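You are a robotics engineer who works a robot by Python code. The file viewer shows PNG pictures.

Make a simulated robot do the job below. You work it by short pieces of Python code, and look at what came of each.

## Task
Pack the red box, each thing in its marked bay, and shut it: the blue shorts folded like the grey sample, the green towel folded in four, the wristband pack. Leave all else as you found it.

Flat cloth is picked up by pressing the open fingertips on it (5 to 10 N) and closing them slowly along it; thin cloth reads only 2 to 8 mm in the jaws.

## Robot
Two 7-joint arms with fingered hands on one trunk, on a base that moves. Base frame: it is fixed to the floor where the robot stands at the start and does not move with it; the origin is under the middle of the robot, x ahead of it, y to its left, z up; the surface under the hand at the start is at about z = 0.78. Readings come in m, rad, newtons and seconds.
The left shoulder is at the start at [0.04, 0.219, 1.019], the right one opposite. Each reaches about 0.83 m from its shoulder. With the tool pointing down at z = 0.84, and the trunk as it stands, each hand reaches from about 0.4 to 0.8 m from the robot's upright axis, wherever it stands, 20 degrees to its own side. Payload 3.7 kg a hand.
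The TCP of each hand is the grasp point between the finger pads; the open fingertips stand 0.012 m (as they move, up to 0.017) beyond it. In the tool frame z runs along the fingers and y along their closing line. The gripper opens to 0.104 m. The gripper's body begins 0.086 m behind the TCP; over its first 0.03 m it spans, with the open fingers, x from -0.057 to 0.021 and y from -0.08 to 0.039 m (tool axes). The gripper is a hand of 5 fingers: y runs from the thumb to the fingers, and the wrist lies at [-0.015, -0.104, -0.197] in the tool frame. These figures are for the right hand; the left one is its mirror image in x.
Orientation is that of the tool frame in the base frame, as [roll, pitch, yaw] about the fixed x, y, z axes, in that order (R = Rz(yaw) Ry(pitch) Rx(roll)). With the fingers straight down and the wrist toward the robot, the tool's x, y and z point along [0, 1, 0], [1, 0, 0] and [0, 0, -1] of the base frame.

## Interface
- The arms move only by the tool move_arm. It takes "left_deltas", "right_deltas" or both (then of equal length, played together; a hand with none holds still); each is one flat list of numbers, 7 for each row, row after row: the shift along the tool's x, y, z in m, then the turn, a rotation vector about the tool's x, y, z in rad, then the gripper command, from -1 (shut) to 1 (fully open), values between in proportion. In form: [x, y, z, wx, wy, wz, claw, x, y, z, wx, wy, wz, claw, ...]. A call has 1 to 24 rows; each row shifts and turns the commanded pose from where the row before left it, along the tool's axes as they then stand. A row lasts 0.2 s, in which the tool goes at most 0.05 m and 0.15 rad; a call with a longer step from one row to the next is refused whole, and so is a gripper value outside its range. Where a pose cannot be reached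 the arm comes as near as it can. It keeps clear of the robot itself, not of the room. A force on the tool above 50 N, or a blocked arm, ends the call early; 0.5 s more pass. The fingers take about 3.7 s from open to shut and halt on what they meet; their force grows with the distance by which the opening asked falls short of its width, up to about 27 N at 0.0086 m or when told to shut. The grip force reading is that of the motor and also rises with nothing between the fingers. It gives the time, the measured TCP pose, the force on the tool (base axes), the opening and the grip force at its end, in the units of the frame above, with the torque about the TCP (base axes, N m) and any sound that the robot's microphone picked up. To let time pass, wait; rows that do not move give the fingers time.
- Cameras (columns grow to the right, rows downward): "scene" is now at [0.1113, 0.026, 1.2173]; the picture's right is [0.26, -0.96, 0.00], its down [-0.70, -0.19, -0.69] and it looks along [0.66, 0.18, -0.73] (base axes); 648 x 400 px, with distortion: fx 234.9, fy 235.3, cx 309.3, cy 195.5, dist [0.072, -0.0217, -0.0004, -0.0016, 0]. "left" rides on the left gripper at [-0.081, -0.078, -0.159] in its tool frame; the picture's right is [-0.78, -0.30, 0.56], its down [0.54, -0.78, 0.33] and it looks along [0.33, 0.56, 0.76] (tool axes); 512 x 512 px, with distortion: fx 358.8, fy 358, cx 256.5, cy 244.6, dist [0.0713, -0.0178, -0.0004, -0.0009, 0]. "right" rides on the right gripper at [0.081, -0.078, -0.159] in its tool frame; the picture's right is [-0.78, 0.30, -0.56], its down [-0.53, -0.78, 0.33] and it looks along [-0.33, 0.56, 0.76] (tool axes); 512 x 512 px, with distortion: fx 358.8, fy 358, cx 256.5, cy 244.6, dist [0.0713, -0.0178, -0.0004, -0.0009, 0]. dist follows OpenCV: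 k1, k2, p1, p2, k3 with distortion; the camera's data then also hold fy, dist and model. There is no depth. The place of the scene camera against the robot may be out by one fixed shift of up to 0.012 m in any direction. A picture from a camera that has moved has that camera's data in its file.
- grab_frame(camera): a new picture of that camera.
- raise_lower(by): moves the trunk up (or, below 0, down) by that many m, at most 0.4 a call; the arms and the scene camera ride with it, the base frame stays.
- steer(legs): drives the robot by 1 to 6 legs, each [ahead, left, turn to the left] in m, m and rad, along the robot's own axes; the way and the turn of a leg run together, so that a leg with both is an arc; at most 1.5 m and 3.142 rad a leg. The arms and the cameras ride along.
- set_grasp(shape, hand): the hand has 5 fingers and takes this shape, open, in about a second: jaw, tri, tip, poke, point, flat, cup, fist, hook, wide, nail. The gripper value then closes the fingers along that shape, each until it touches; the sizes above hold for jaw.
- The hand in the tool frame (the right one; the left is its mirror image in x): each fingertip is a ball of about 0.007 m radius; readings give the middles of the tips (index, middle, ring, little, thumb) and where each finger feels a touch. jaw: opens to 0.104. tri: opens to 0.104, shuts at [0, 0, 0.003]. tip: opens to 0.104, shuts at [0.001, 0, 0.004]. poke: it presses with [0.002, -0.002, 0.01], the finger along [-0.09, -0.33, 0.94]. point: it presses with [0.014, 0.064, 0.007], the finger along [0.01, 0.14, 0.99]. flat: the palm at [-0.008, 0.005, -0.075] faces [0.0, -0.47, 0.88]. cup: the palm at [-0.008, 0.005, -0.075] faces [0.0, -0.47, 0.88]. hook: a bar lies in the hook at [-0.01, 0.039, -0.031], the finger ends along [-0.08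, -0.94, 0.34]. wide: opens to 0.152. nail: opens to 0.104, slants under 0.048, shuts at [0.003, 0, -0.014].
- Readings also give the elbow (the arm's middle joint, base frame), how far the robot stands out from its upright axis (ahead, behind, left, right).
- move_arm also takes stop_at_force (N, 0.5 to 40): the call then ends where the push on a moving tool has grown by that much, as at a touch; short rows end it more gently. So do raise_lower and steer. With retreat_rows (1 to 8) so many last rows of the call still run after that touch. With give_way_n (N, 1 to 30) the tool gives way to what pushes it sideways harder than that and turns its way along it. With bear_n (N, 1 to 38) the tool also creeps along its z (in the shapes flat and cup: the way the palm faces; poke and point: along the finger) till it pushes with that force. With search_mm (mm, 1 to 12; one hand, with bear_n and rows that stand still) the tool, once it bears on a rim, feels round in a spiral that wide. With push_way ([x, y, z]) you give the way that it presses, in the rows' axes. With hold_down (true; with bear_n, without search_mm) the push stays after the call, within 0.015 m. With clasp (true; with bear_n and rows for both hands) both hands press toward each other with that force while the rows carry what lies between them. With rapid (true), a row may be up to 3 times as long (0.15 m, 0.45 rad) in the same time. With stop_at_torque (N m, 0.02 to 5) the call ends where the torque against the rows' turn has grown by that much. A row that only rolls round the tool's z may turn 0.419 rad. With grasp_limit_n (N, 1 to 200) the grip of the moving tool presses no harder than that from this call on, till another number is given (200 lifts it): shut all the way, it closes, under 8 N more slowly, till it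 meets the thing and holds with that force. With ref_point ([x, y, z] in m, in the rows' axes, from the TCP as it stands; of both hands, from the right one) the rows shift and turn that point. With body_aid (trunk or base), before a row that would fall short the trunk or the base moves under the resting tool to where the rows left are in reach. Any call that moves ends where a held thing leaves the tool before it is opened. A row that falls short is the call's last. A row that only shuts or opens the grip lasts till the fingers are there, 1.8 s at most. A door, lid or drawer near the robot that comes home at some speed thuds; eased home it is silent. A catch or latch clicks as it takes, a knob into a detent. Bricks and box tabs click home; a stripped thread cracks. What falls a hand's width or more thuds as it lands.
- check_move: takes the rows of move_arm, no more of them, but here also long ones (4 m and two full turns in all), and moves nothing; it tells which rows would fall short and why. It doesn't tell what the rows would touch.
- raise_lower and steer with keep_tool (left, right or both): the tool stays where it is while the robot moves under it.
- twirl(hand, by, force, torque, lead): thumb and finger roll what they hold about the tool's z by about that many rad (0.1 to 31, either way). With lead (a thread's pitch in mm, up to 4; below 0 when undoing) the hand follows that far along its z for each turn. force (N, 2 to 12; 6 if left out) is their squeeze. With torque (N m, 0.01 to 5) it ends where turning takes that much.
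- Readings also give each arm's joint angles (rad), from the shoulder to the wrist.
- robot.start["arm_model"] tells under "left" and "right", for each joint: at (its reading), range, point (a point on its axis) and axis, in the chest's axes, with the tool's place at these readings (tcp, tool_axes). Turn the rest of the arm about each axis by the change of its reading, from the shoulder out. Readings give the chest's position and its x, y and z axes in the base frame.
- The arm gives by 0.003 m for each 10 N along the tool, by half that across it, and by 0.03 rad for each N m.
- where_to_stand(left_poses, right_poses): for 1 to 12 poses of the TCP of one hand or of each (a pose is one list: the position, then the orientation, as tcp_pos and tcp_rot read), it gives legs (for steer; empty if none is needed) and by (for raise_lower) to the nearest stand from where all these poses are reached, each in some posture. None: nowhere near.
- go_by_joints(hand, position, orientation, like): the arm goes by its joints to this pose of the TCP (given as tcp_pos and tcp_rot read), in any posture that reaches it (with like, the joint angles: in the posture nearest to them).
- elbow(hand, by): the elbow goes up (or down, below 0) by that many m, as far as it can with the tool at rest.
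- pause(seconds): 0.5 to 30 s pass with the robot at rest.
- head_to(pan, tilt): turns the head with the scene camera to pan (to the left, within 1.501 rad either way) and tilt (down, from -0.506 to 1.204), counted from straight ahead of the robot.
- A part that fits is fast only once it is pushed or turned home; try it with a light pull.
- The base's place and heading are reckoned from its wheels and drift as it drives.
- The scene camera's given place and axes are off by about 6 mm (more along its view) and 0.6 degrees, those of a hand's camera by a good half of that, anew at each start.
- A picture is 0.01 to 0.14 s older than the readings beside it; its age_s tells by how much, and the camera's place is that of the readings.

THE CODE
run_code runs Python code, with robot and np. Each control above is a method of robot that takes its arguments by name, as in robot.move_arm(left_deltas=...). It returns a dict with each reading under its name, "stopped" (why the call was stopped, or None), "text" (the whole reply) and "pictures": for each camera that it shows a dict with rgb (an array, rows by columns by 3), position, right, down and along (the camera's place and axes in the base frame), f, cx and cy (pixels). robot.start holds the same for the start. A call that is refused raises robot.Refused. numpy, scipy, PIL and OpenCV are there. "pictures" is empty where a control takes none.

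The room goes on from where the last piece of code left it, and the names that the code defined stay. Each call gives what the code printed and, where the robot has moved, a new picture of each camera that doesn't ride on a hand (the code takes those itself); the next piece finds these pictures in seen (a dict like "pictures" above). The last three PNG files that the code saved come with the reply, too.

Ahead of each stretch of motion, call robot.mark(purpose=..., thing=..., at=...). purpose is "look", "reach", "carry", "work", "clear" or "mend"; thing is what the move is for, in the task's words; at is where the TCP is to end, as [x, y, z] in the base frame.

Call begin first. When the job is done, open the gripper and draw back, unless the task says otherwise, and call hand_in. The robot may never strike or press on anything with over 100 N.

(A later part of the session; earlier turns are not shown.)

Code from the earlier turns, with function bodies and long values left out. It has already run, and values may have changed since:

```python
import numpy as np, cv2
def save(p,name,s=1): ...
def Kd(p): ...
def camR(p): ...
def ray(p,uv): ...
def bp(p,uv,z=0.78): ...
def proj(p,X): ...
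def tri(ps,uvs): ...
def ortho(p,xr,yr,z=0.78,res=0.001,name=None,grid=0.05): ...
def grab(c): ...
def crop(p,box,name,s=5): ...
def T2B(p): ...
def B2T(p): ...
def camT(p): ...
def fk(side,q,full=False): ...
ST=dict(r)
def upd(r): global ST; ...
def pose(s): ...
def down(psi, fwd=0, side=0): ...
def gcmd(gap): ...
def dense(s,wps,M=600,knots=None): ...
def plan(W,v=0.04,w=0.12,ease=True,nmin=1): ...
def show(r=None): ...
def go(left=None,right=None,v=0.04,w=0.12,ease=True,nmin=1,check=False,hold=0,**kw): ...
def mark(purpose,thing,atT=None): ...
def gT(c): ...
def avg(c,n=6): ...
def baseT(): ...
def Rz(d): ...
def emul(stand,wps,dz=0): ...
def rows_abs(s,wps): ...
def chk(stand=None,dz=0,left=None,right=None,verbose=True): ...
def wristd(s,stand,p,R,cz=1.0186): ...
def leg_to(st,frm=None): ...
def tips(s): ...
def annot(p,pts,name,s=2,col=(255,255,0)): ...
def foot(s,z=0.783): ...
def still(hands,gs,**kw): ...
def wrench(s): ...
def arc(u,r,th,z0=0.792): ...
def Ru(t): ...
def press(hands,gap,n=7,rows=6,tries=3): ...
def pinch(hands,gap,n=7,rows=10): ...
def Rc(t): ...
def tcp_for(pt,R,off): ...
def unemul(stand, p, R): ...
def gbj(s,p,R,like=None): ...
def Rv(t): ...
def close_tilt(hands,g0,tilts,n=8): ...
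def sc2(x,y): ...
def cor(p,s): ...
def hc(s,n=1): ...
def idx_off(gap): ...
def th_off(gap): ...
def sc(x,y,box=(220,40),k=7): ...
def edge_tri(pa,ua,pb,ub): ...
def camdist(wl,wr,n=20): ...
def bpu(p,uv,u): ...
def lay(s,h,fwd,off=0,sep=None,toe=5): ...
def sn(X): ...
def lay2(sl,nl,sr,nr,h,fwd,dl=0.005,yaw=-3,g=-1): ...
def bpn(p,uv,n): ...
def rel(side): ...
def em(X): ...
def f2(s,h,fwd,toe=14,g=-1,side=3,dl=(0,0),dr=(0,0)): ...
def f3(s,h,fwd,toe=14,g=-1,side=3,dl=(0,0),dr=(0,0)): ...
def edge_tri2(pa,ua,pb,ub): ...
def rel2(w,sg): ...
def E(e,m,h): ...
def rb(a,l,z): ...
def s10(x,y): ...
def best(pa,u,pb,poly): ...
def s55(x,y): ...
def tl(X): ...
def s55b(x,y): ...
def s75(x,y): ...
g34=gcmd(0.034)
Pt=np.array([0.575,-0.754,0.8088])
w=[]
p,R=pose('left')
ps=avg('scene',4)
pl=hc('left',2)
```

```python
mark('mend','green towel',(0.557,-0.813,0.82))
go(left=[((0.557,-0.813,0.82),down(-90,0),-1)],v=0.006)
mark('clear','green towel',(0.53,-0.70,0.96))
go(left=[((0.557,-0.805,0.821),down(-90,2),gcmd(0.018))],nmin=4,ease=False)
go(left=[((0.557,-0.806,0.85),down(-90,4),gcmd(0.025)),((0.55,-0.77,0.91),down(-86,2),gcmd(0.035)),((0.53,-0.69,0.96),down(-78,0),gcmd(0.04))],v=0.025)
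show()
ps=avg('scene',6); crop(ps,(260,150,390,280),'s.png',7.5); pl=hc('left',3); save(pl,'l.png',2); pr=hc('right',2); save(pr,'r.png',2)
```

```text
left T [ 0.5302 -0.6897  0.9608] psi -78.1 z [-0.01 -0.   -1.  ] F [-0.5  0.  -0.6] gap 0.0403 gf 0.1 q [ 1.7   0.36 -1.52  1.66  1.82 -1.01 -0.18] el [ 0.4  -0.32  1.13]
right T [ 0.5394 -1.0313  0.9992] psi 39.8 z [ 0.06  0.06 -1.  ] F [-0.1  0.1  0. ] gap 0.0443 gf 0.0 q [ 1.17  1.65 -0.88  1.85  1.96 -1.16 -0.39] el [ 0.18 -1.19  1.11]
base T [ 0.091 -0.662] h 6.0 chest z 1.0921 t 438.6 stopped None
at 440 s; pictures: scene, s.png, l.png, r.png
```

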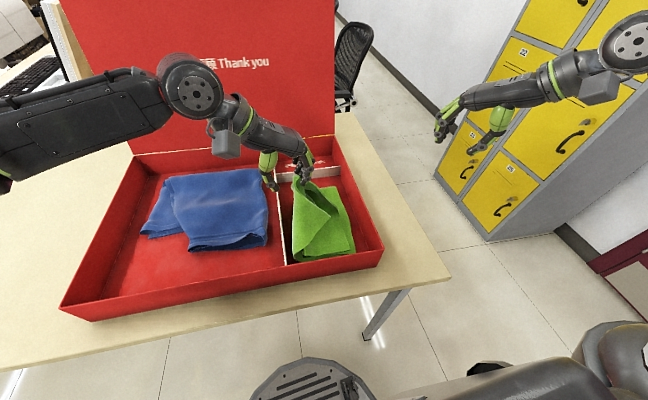

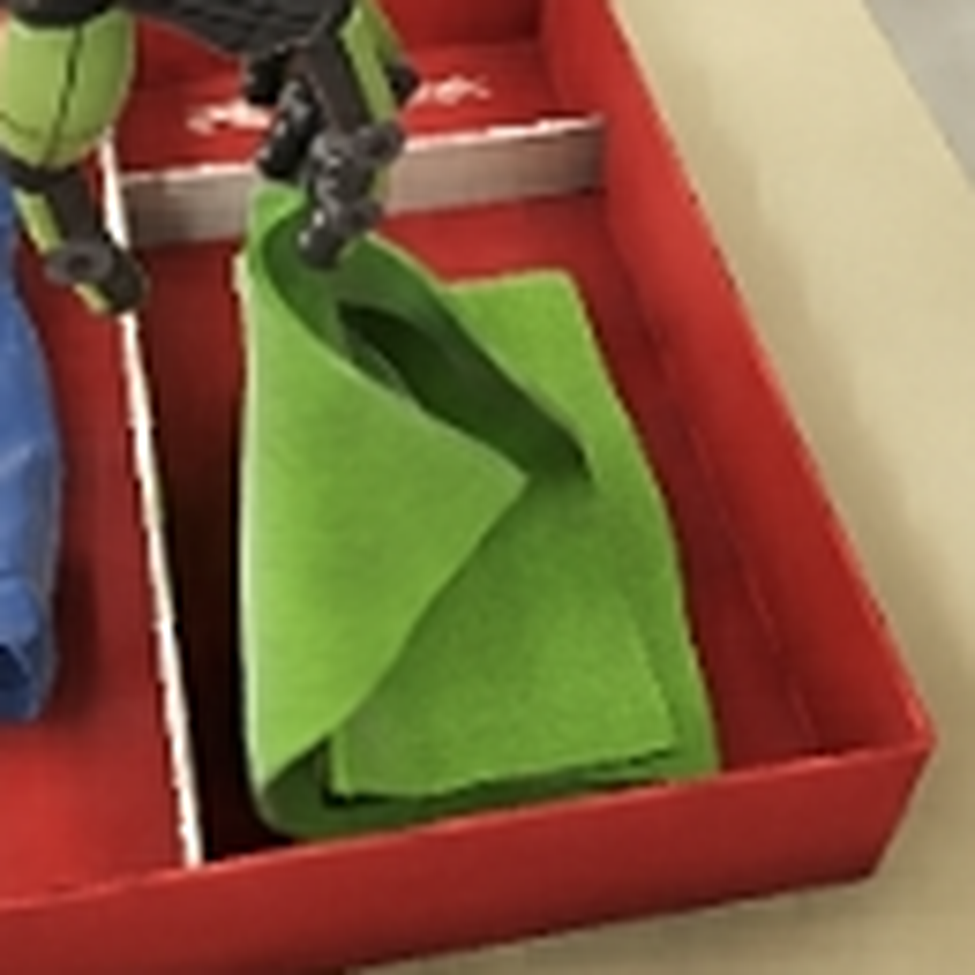

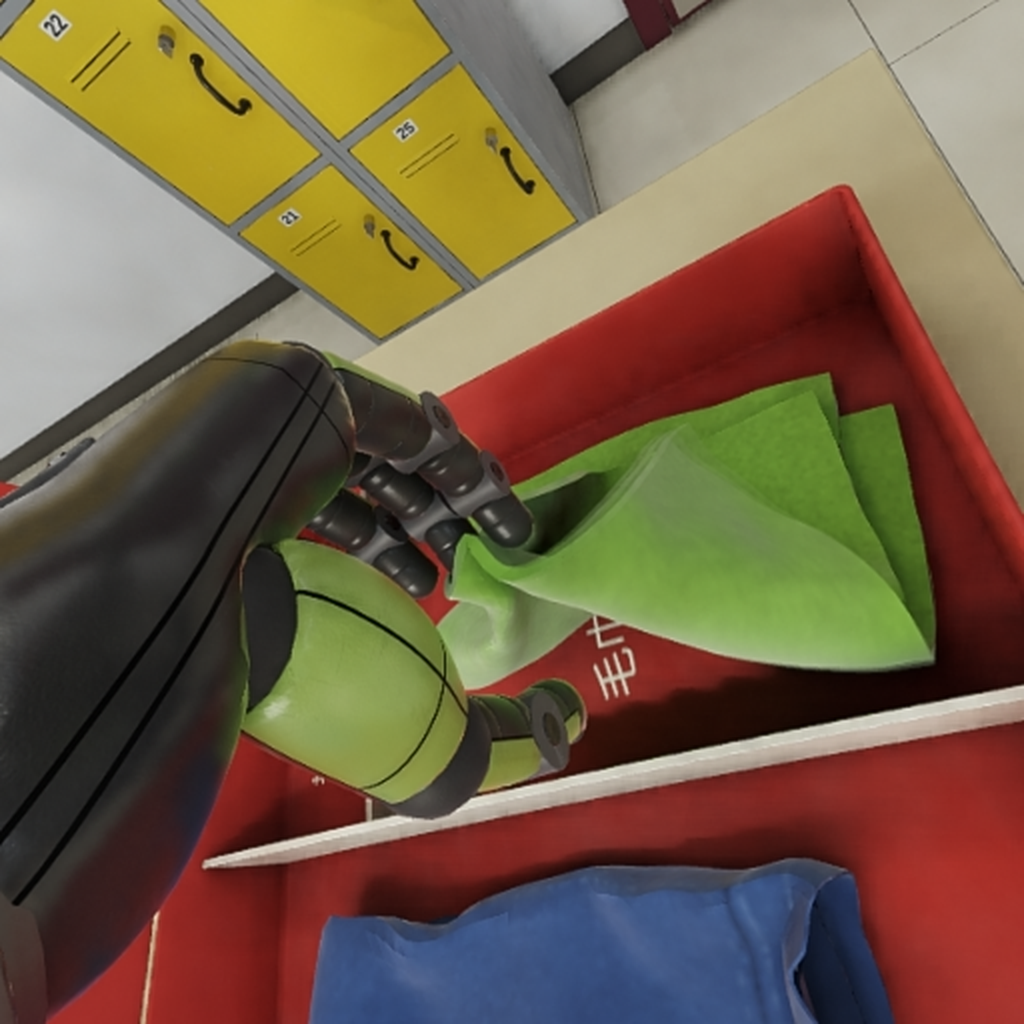

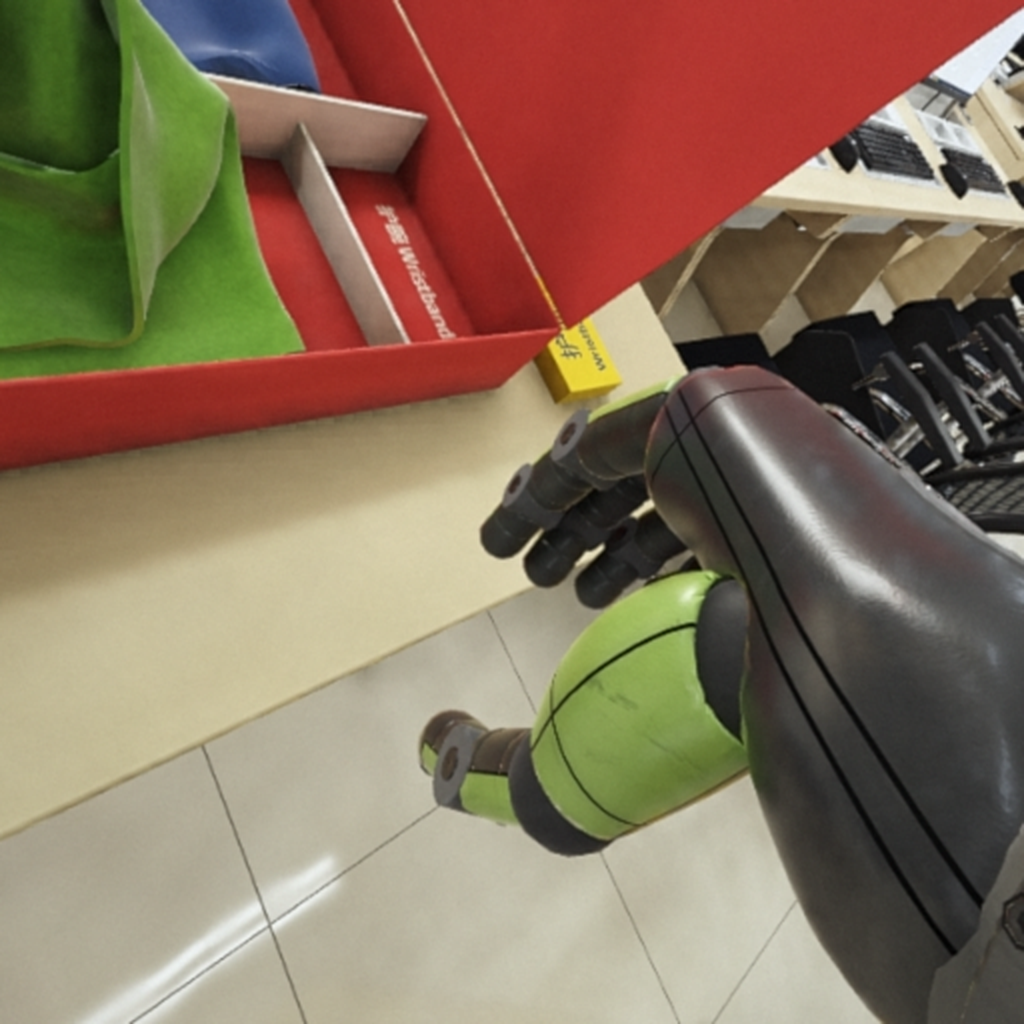

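```python
pl=hc('left',8); crop(pl,(190,230,300,330),'l.png',9); ps=avg('scene',8); crop(ps,(280,155,330,215),'s.png',16)
print(ST['left_fingertips']); print(proj(pl,tips('left')).round(0)); print(tips('left').round(3))
print([l for l in ST['text'].split('\n') if 'touch' in l])
```

```text
[[-0.0059, 0.0271, 0.0042], [0.0111, 0.0282, 0.0038], [0.0288, 0.027, 0.0006], [0.0428, 0.0293, -0.0113], [-0.0005, -0.0272, 0.0035]]
[[252. 259.]
 [229. 272.]
 [204. 288.]
 [172. 291.]
 [274. 352.]]
[[ 0.53  -0.717  0.957]
 [ 0.547 -0.715  0.957]
 [ 0.564 -0.71   0.96 ]
 [ 0.578 -0.709  0.972]
 [ 0.524 -0.663  0.957]]
[]
at 440 s; pictures: l.png, s.png
```

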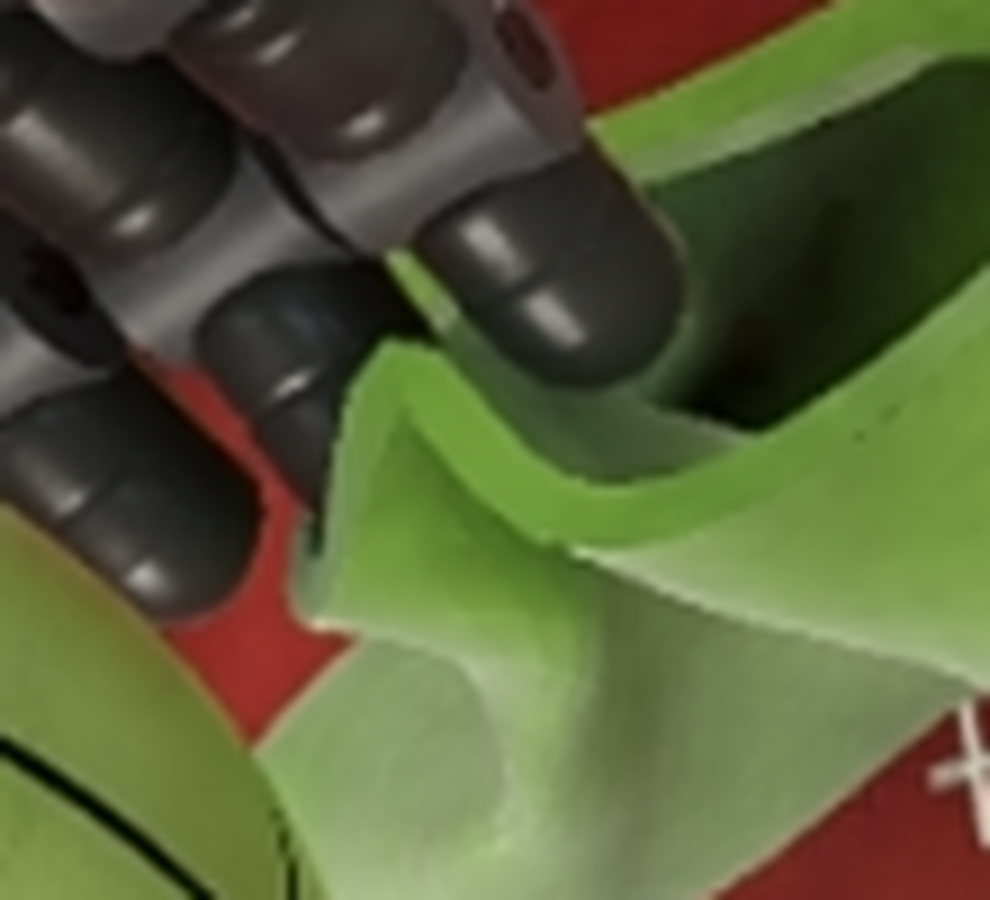

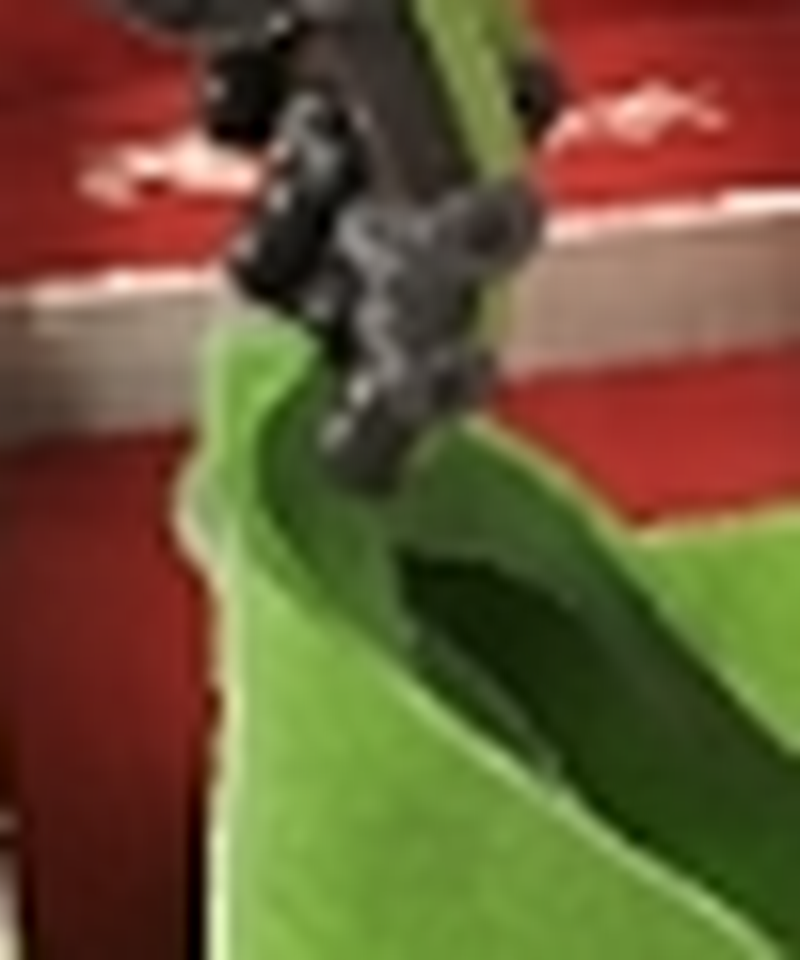

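```python
g=gcmd(0.04)
wl=[((0.545,-0.745,0.935),down(-84,3),g),((0.555,-0.787,0.885),down(-89,7),g),((0.558,-0.798,0.838),down(-90,10),g)]
mark('mend','green towel',wl[-1][0])
go(left=wl,v=0.03,w=0.1)
show(); print(tips('left').round(3))
ps=avg('scene',6); crop(ps,(260,150,390,280),'s.png',7.5); pl=hc('left',3); save(pl,'l.png',2); pr=hc('right',2); crop(pr,(0,40,256,256),'r.png',4)
```

```text
left T [ 0.5593 -0.7979  0.8375] psi -90.0 z [-0.   -0.17 -0.99] F [-0.7  0.2 -0.2] gap 0.0382 gf 0.1 q [ 1.35  0.06 -1.5   1.25  1.82 -0.85 -0.67] el [ 0.42 -0.41  1.02]
right T [ 0.5394 -1.0312  0.9993] psi 39.8 z [ 0.06  0.06 -1.  ] F [-0.1  0.3 -0.1] gap 0.0443 gf 0.1 q [ 1.17  1.65 -0.88  1.85  1.96 -1.16 -0.39] el [ 0.18 -1.19  1.11]
base T [ 0.091 -0.662] h 6.0 chest z 1.0921 t 442.3 stopped None
[[ 0.553 -0.825  0.838]
 [ 0.571 -0.824  0.837]
 [ 0.588 -0.825  0.841]
 [ 0.602 -0.825  0.854]
 [ 0.559 -0.772  0.829]]
at 442 s; pictures: scene, s.png, l.png, r.png
```

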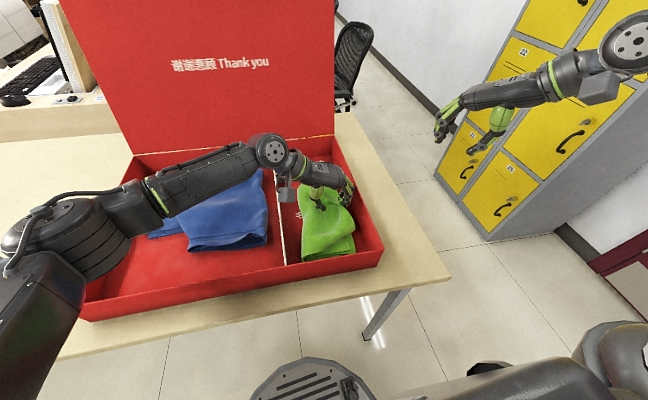

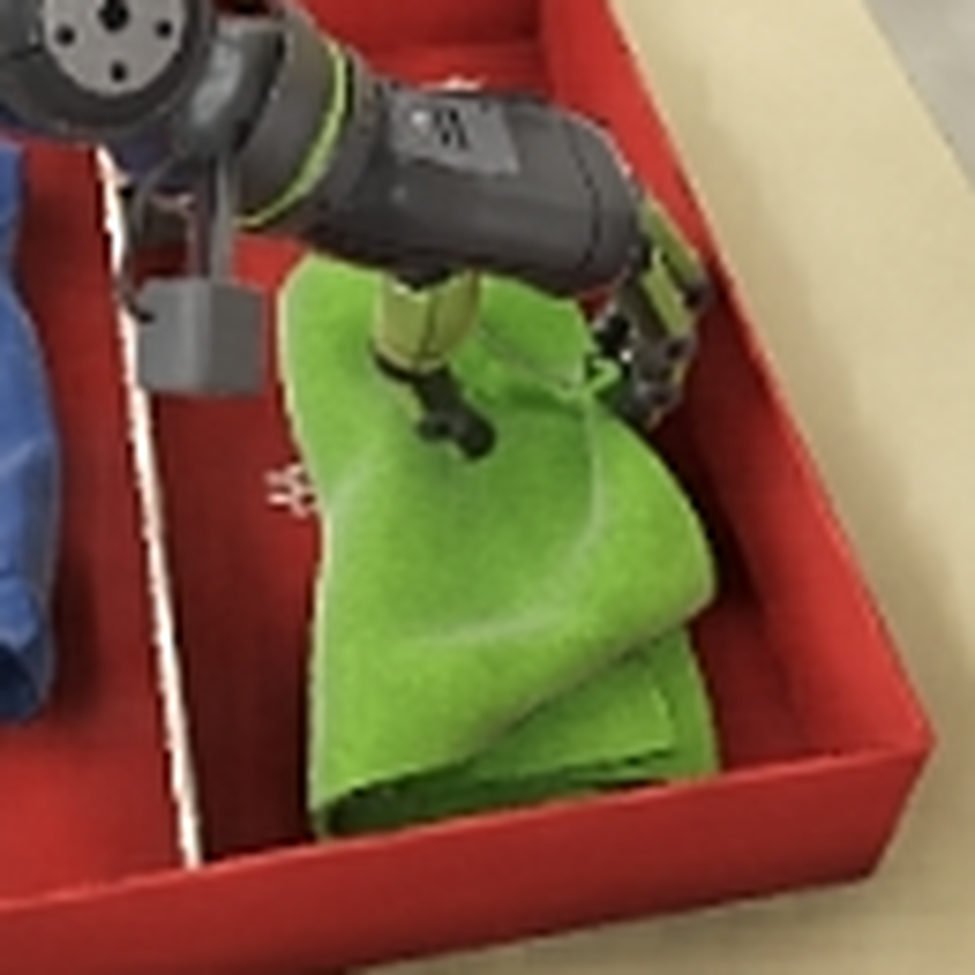

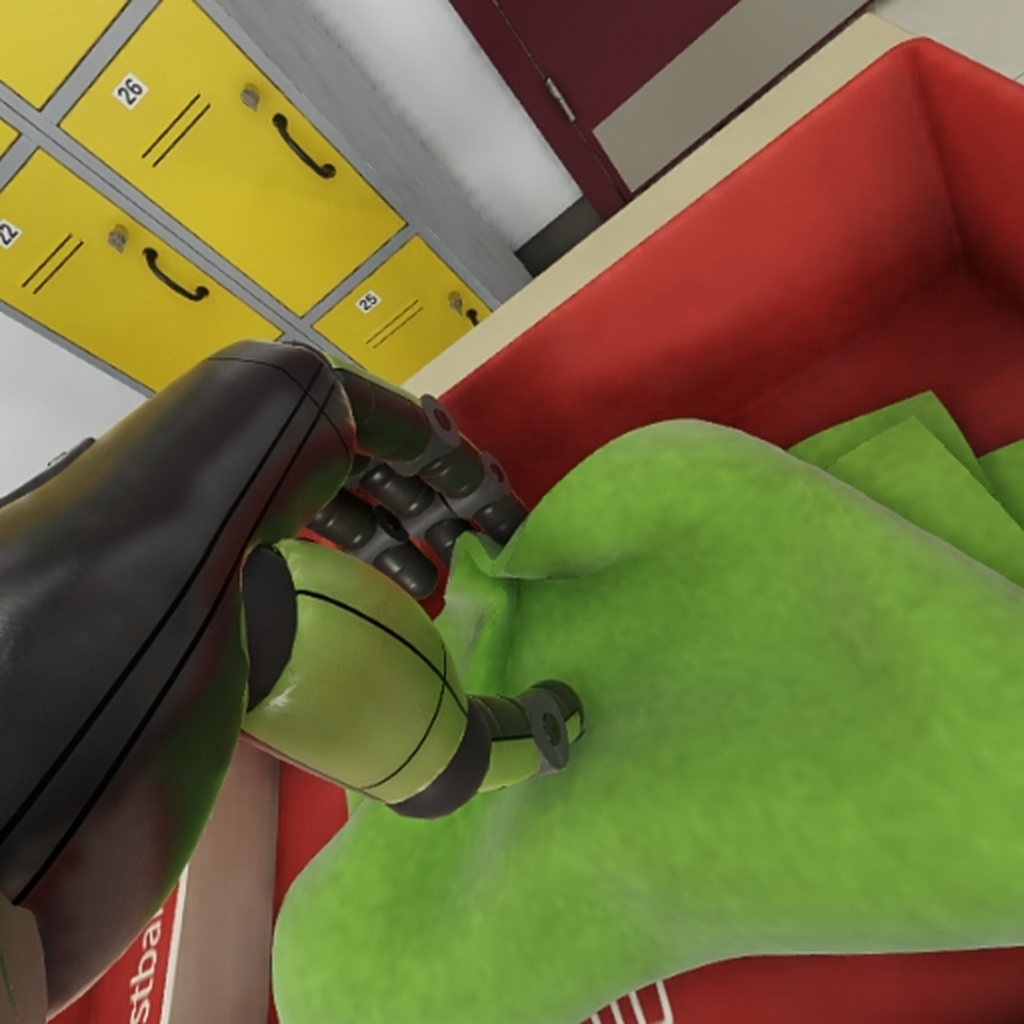

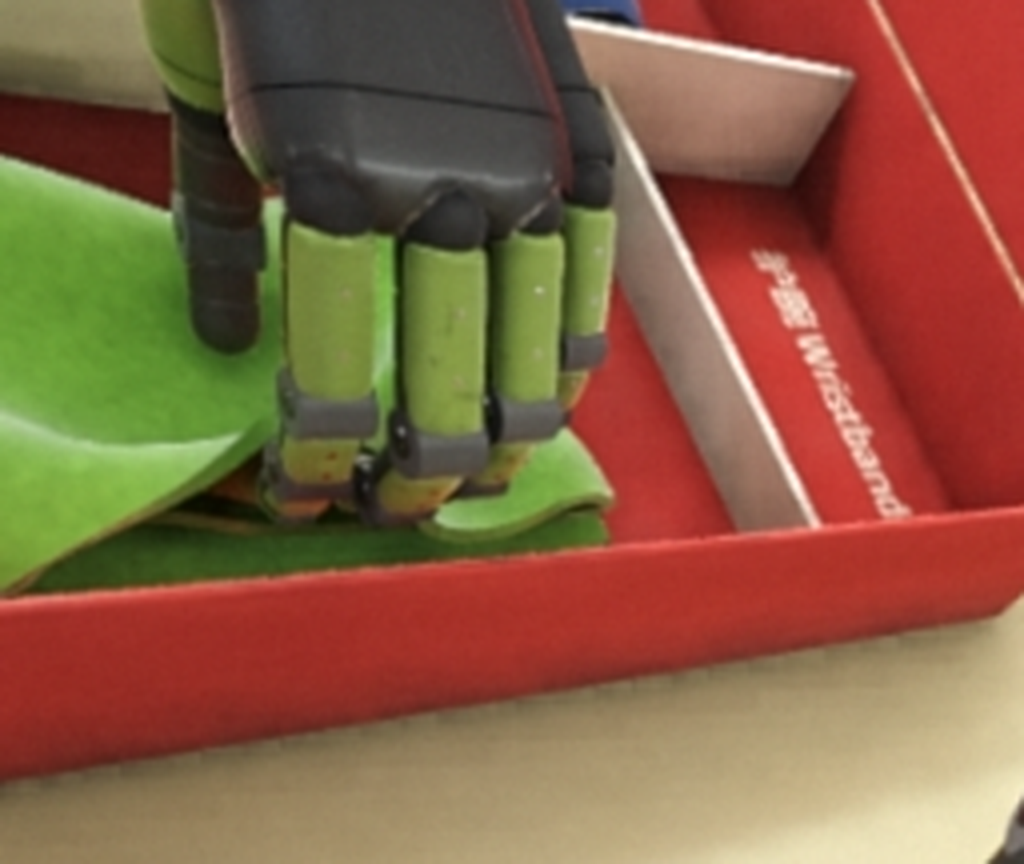

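```python
show()
```

```text
left T [ 0.5593 -0.7979  0.8375] psi -90.0 z [-0.   -0.17 -0.99] F [-0.7  0.2 -0.2] gap 0.0382 gf 0.1 q [ 1.35  0.06 -1.5   1.25  1.82 -0.85 -0.67] el [ 0.42 -0.41  1.02]
right T [ 0.5394 -1.0312  0.9993] psi 39.8 z [ 0.06  0.06 -1.  ] F [-0.1  0.3 -0.1] gap 0.0443 gf 0.1 q [ 1.17  1.65 -0.88  1.85  1.96 -1.16 -0.39] el [ 0.18 -1.19  1.11]
base T [ 0.091 -0.662] h 6.0 chest z 1.0921 t 442.3 stopped None
at 442 s; pictures: none, as the robot has not moved
```

```python
ps=avg('scene',4); pl=hc('left',3); pr=hc('right',3)
print(proj(ps,[[0.55,-0.77,0.8]]))
crop(ps,(230,150,430,330),'s.png',5); save(pl,'l.png',2); save(pr,'r.png',2)
print(tips('left').round(3))
```

```text
[[321.44815327 216.02635766]]
[[ 0.553 -0.825  0.838]
 [ 0.571 -0.824  0.837]
 [ 0.588 -0.825  0.841]
 [ 0.602 -0.825  0.854]
 [ 0.559 -0.772  0.829]]
at 442 s; pictures: s.png, l.png, r.png
```

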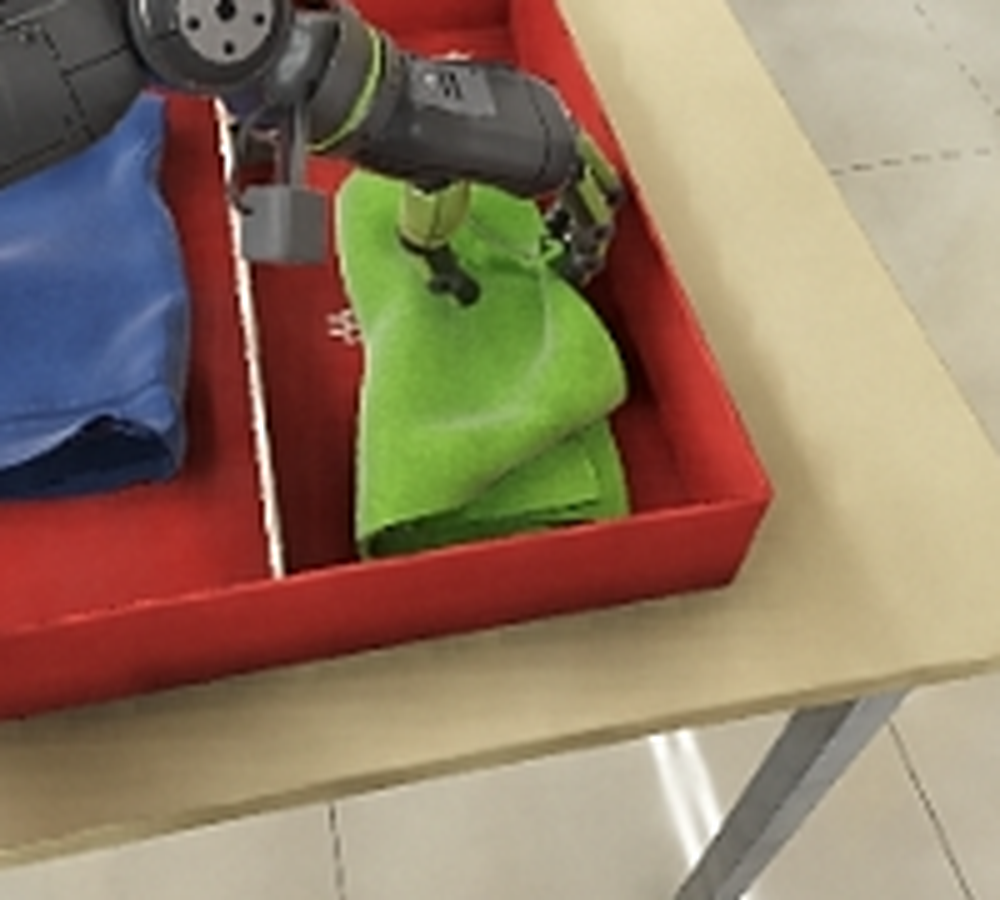

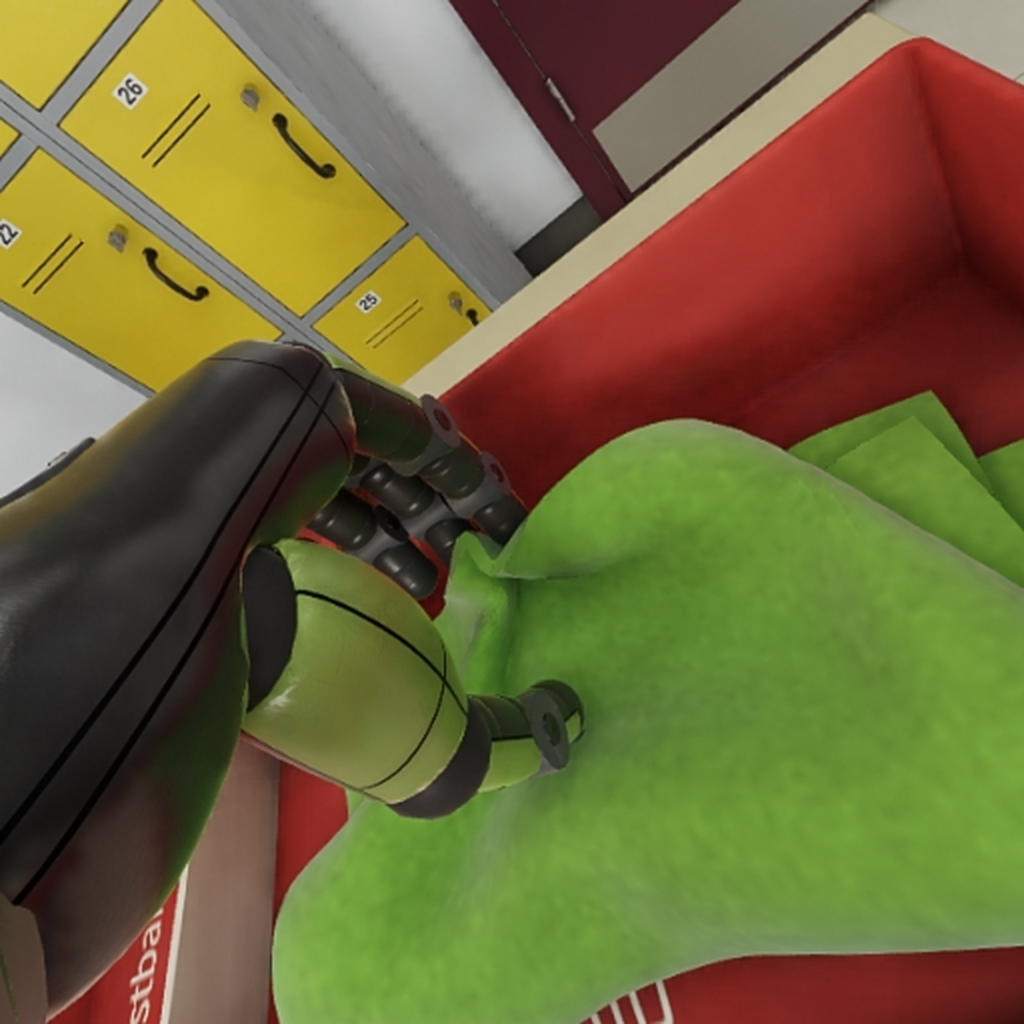

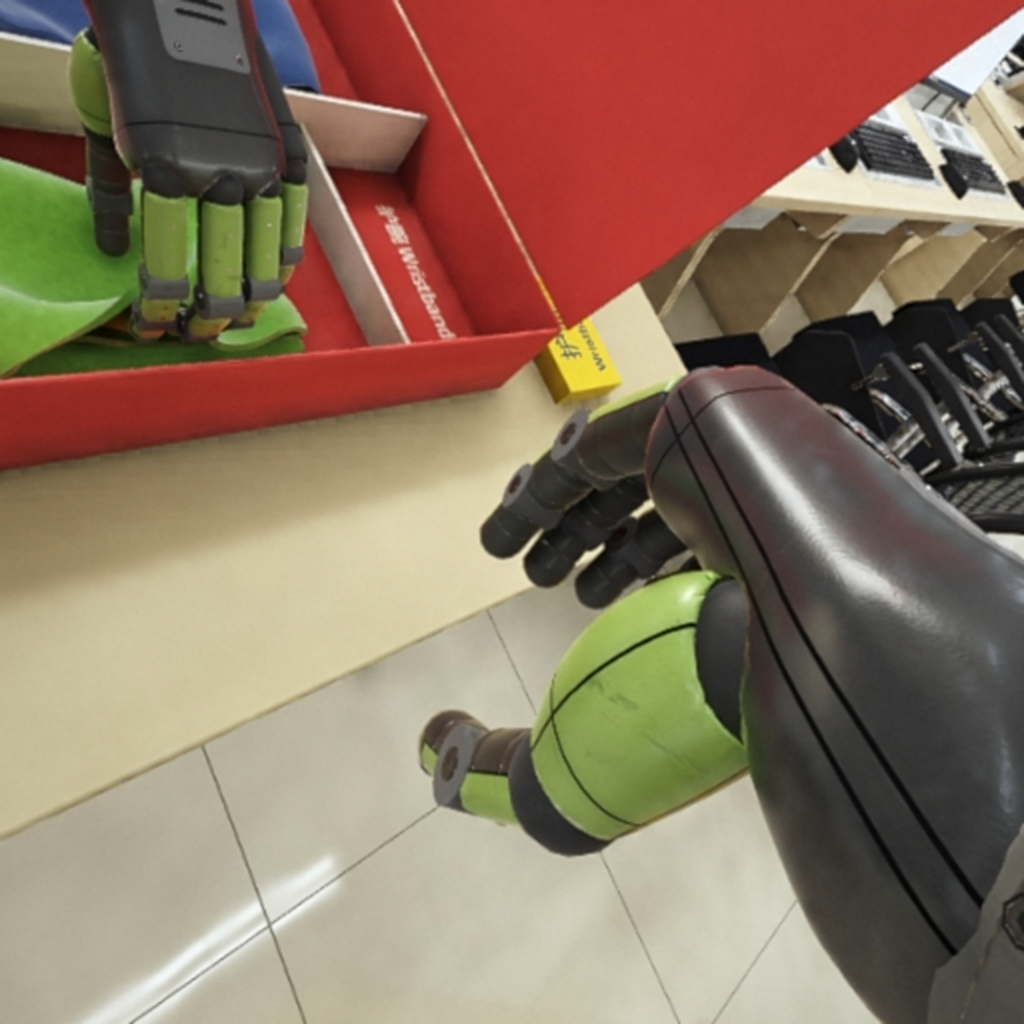

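```python
crop(pr,(0,60,190,220),'r.png',6); crop(pl,(180,200,340,380),'l.png',6)
r=robot.move_arm.__doc__
print([k for k in ST.keys() if 'left' in k]); print(ST.get('left_touch'),ST.get('left_finger_touch'))
print(ST['text'] if 'text' in ST else '')
```

```text
['left_tcp_pos', 'left_tcp_rot', 'left_ft_force', 'left_torque', 'left_finger_gap', 'left_grip_force', 'left_shape', 'left_fingertips', 'left_joint angles', 'left_elbow', 'trunk travel left (down, up)', "left joints allow a turn about the tool's z of", 'left_mean force', 'left_touch', 'left_still pressing with']
[None, [0.0114, 0.0464, -0.0304], None, None, None] None
t: 442.3
left_tcp_pos: [0.7213, -0.6552, 0.8375]
left_tcp_rot: [2.97, 0.002, 0.221]
left_ft_force: [-0.7, 0.0, -0.2]
left_torque: [-0.01, -0.07, 0.08]
left_finger_gap: 0.0382
left_grip_force: 0.1
left_shape: jaw
left_fingertips: [[-0.0062, 0.0268, 0.0046], [0.0112, 0.0259, 0.0049], [0.0288, 0.027, 0.0006], [0.0428, 0.0293, -0.0113], [-0.0005, -0.0272, 0.0035]]
left_joint angles: [1.353, 0.056, -1.504, 1.25, 1.819, -0.85, -0.668]
left_elbow: [0.499, -0.3061, 1.025]
right_tcp_pos: [0.7532, -0.8871, 0.9993]
right_tcp_rot: [3.055, -0.007, 2.488]
right_ft_force: [-0.2, 0.3, -0.1]
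right_torque: [-0.03, -0.02, -0.02]
right_finger_gap: 0.0443
right_grip_force: 0.1
right_shape: jaw
right_fingertips: [[0.0056, 0.0288, 0.0037], [-0.0108, 0.0289, 0.0042], [-0.0273, 0.0293, -0.0004], [-0.042, 0.0315, -0.012], [-0.0005, -0.0299, 0.0026]]
right_joint angles: [1.171, 1.653, -0.881, 1.852, 1.955, -1.155, -0.387]
right_elbow: [0.4389, -1.121, 1.1091]
left joints allow a turn about the tool's z of: [0.873, -0.349]
trunk travel left (down, up): [-0.331, 0.141]
robot x, y, heading: [0.2343, -0.6257, 0.326]
stands out: [0.54, 0.38, 0.28, 0.6]
chest position: [0.2382, -0.6256, 1.0921]
chest axes: [[0.9484, 0.3171, -0.0014], [-0.3171, 0.9484, 0.0025], [0.0022, -0.0019, 1.0]]
head pan, tilt: [-0.279, 0.848]
at 442 s; pictures: r.png, l.png
```

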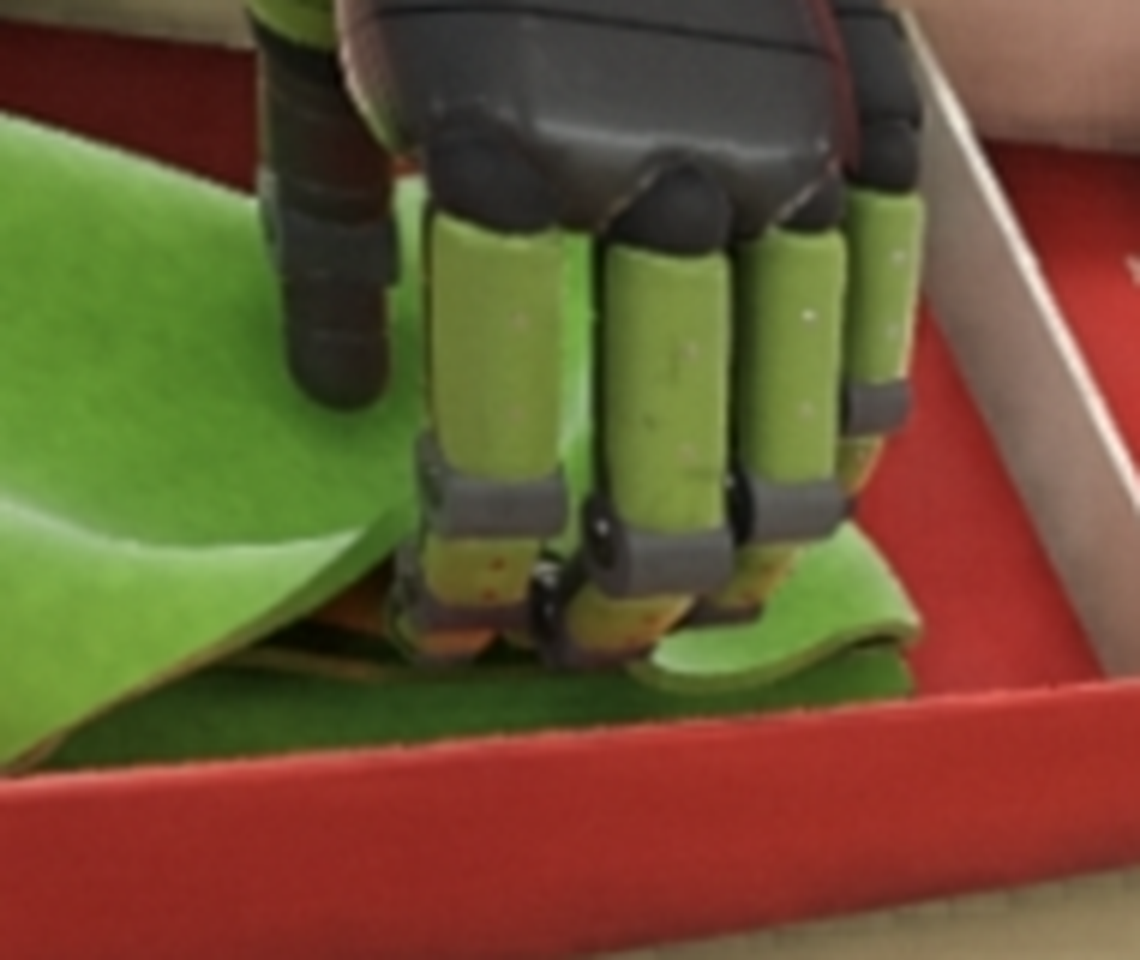

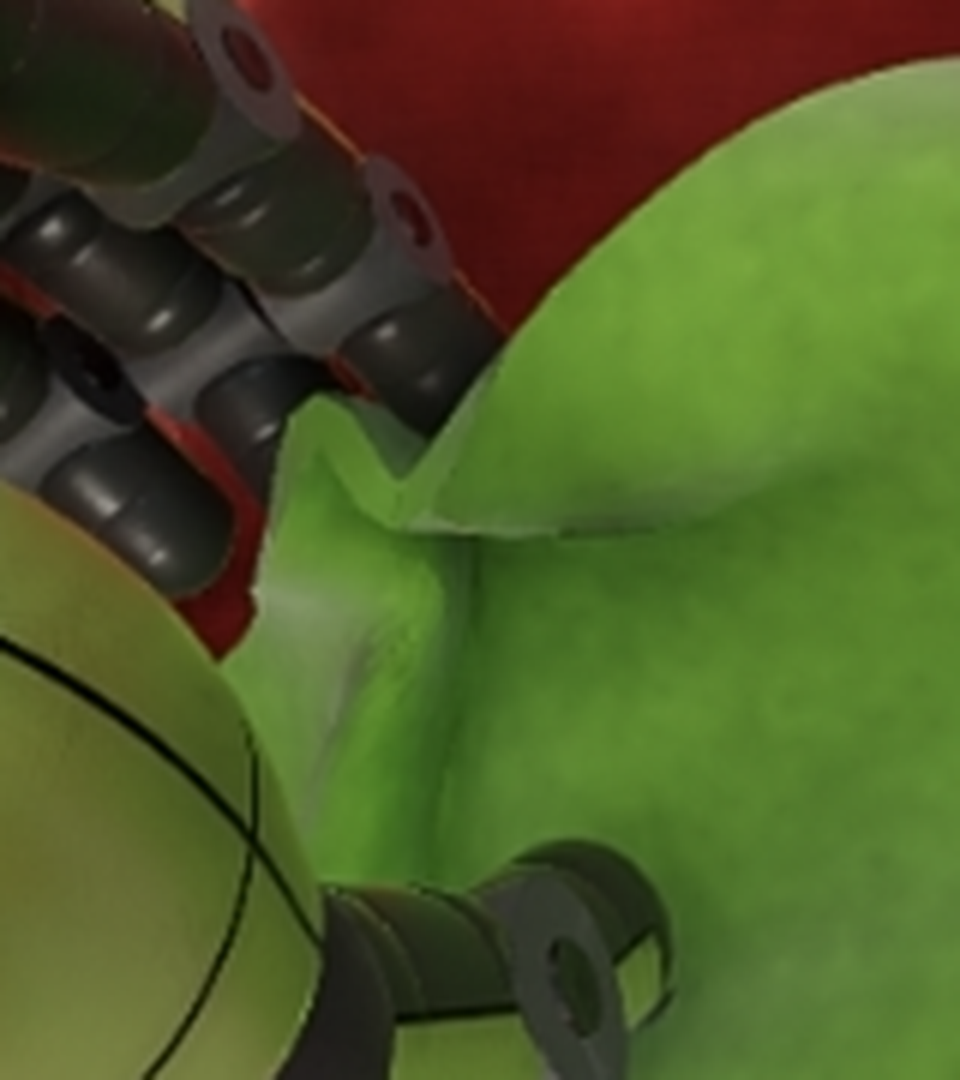

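```python
th=[0.559,-0.774,0.806]
W=[]
for f,g in ((18,0.038),(26,0.055),(34,0.075)):
    R=down(-90,f); W.append((tcp_for(th,R,th_off(g)),R,gcmd(g)))
go(left=W,check=True)
print([w[0].round(3) for w in W])
```

```text
5 rows; every row is in reach
left fingertips at the last pose, as now bent (base frame): [[0.723, -0.693, 0.844], [0.74, -0.688, 0.844], [0.756, -0.683, 0.848], [0.768, -0.674, 0.86], [0.719, -0.647, 0.815]]
[array([ 0.559, -0.798,  0.817]), array([ 0.559, -0.804,  0.824]), array([ 0.559, -0.81 ,  0.833])]
at 442 s; pictures: scene
```

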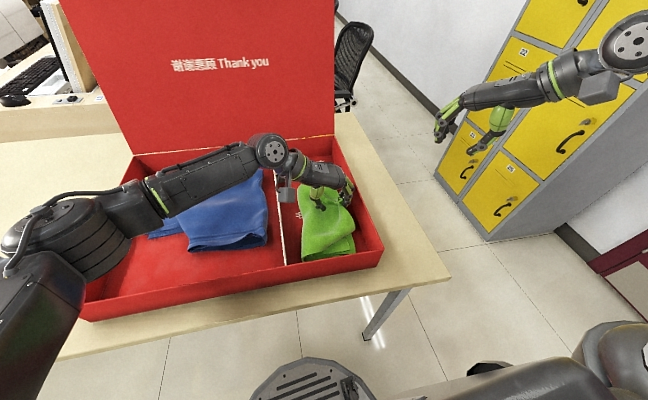

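```python
R=down(-90,18); p=tcp_for([0.559,-0.774,0.800],R,th_off(0.038))
mark('mend','green towel',p)
r=go(left=[(p,R,gcmd(0.038))],v=0.005,w=0.05,ease=False,stop_at_force=3)
show(); print(tips('left').round(3))
pl=hc('left',2); pr=hc('right',2); save(pl,'l.png',2); crop(pr,(0,60,190,220),'r.png',5)
```

```text
STOPPED stopped in row 6 (left hand): the force on the tool changed by as much as was asked; the commanded pose now lies on the row's line, as far along as the tool got
left T [ 0.5595 -0.7977  0.817 ] psi -89.9 z [ 0.01 -0.28 -0.96] F [-0.8  1.8  1.4] gap 0.0292 gf 3.9 q [ 1.25  0.1  -1.47  1.26  1.85 -0.76 -0.8 ] el [ 0.41 -0.39  0.99]
right T [ 0.5393 -1.0315  0.999 ] psi 39.8 z [ 0.06  0.06 -1.  ] F [ 0.   0.6 -0.1] gap 0.0443 gf 0.0 q [ 1.17  1.65 -0.88  1.85  1.96 -1.15 -0.39] el [ 0.18 -1.19  1.11]
base T [ 0.091 -0.662] h 6.0 chest z 1.0929 t 444.1 stopped stopped in row 6 (left hand): the force on the tool changed by as much as was asked; the commanded pose now lies on the row's line, as far along as the tool got
[[ 0.553 -0.818  0.818]
 [ 0.57  -0.821  0.82 ]
 [ 0.588 -0.816  0.821]
 [ 0.602 -0.813  0.835]
 [ 0.561 -0.78   0.81 ]]
at 444 s; pictures: scene, l.png, r.png
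```

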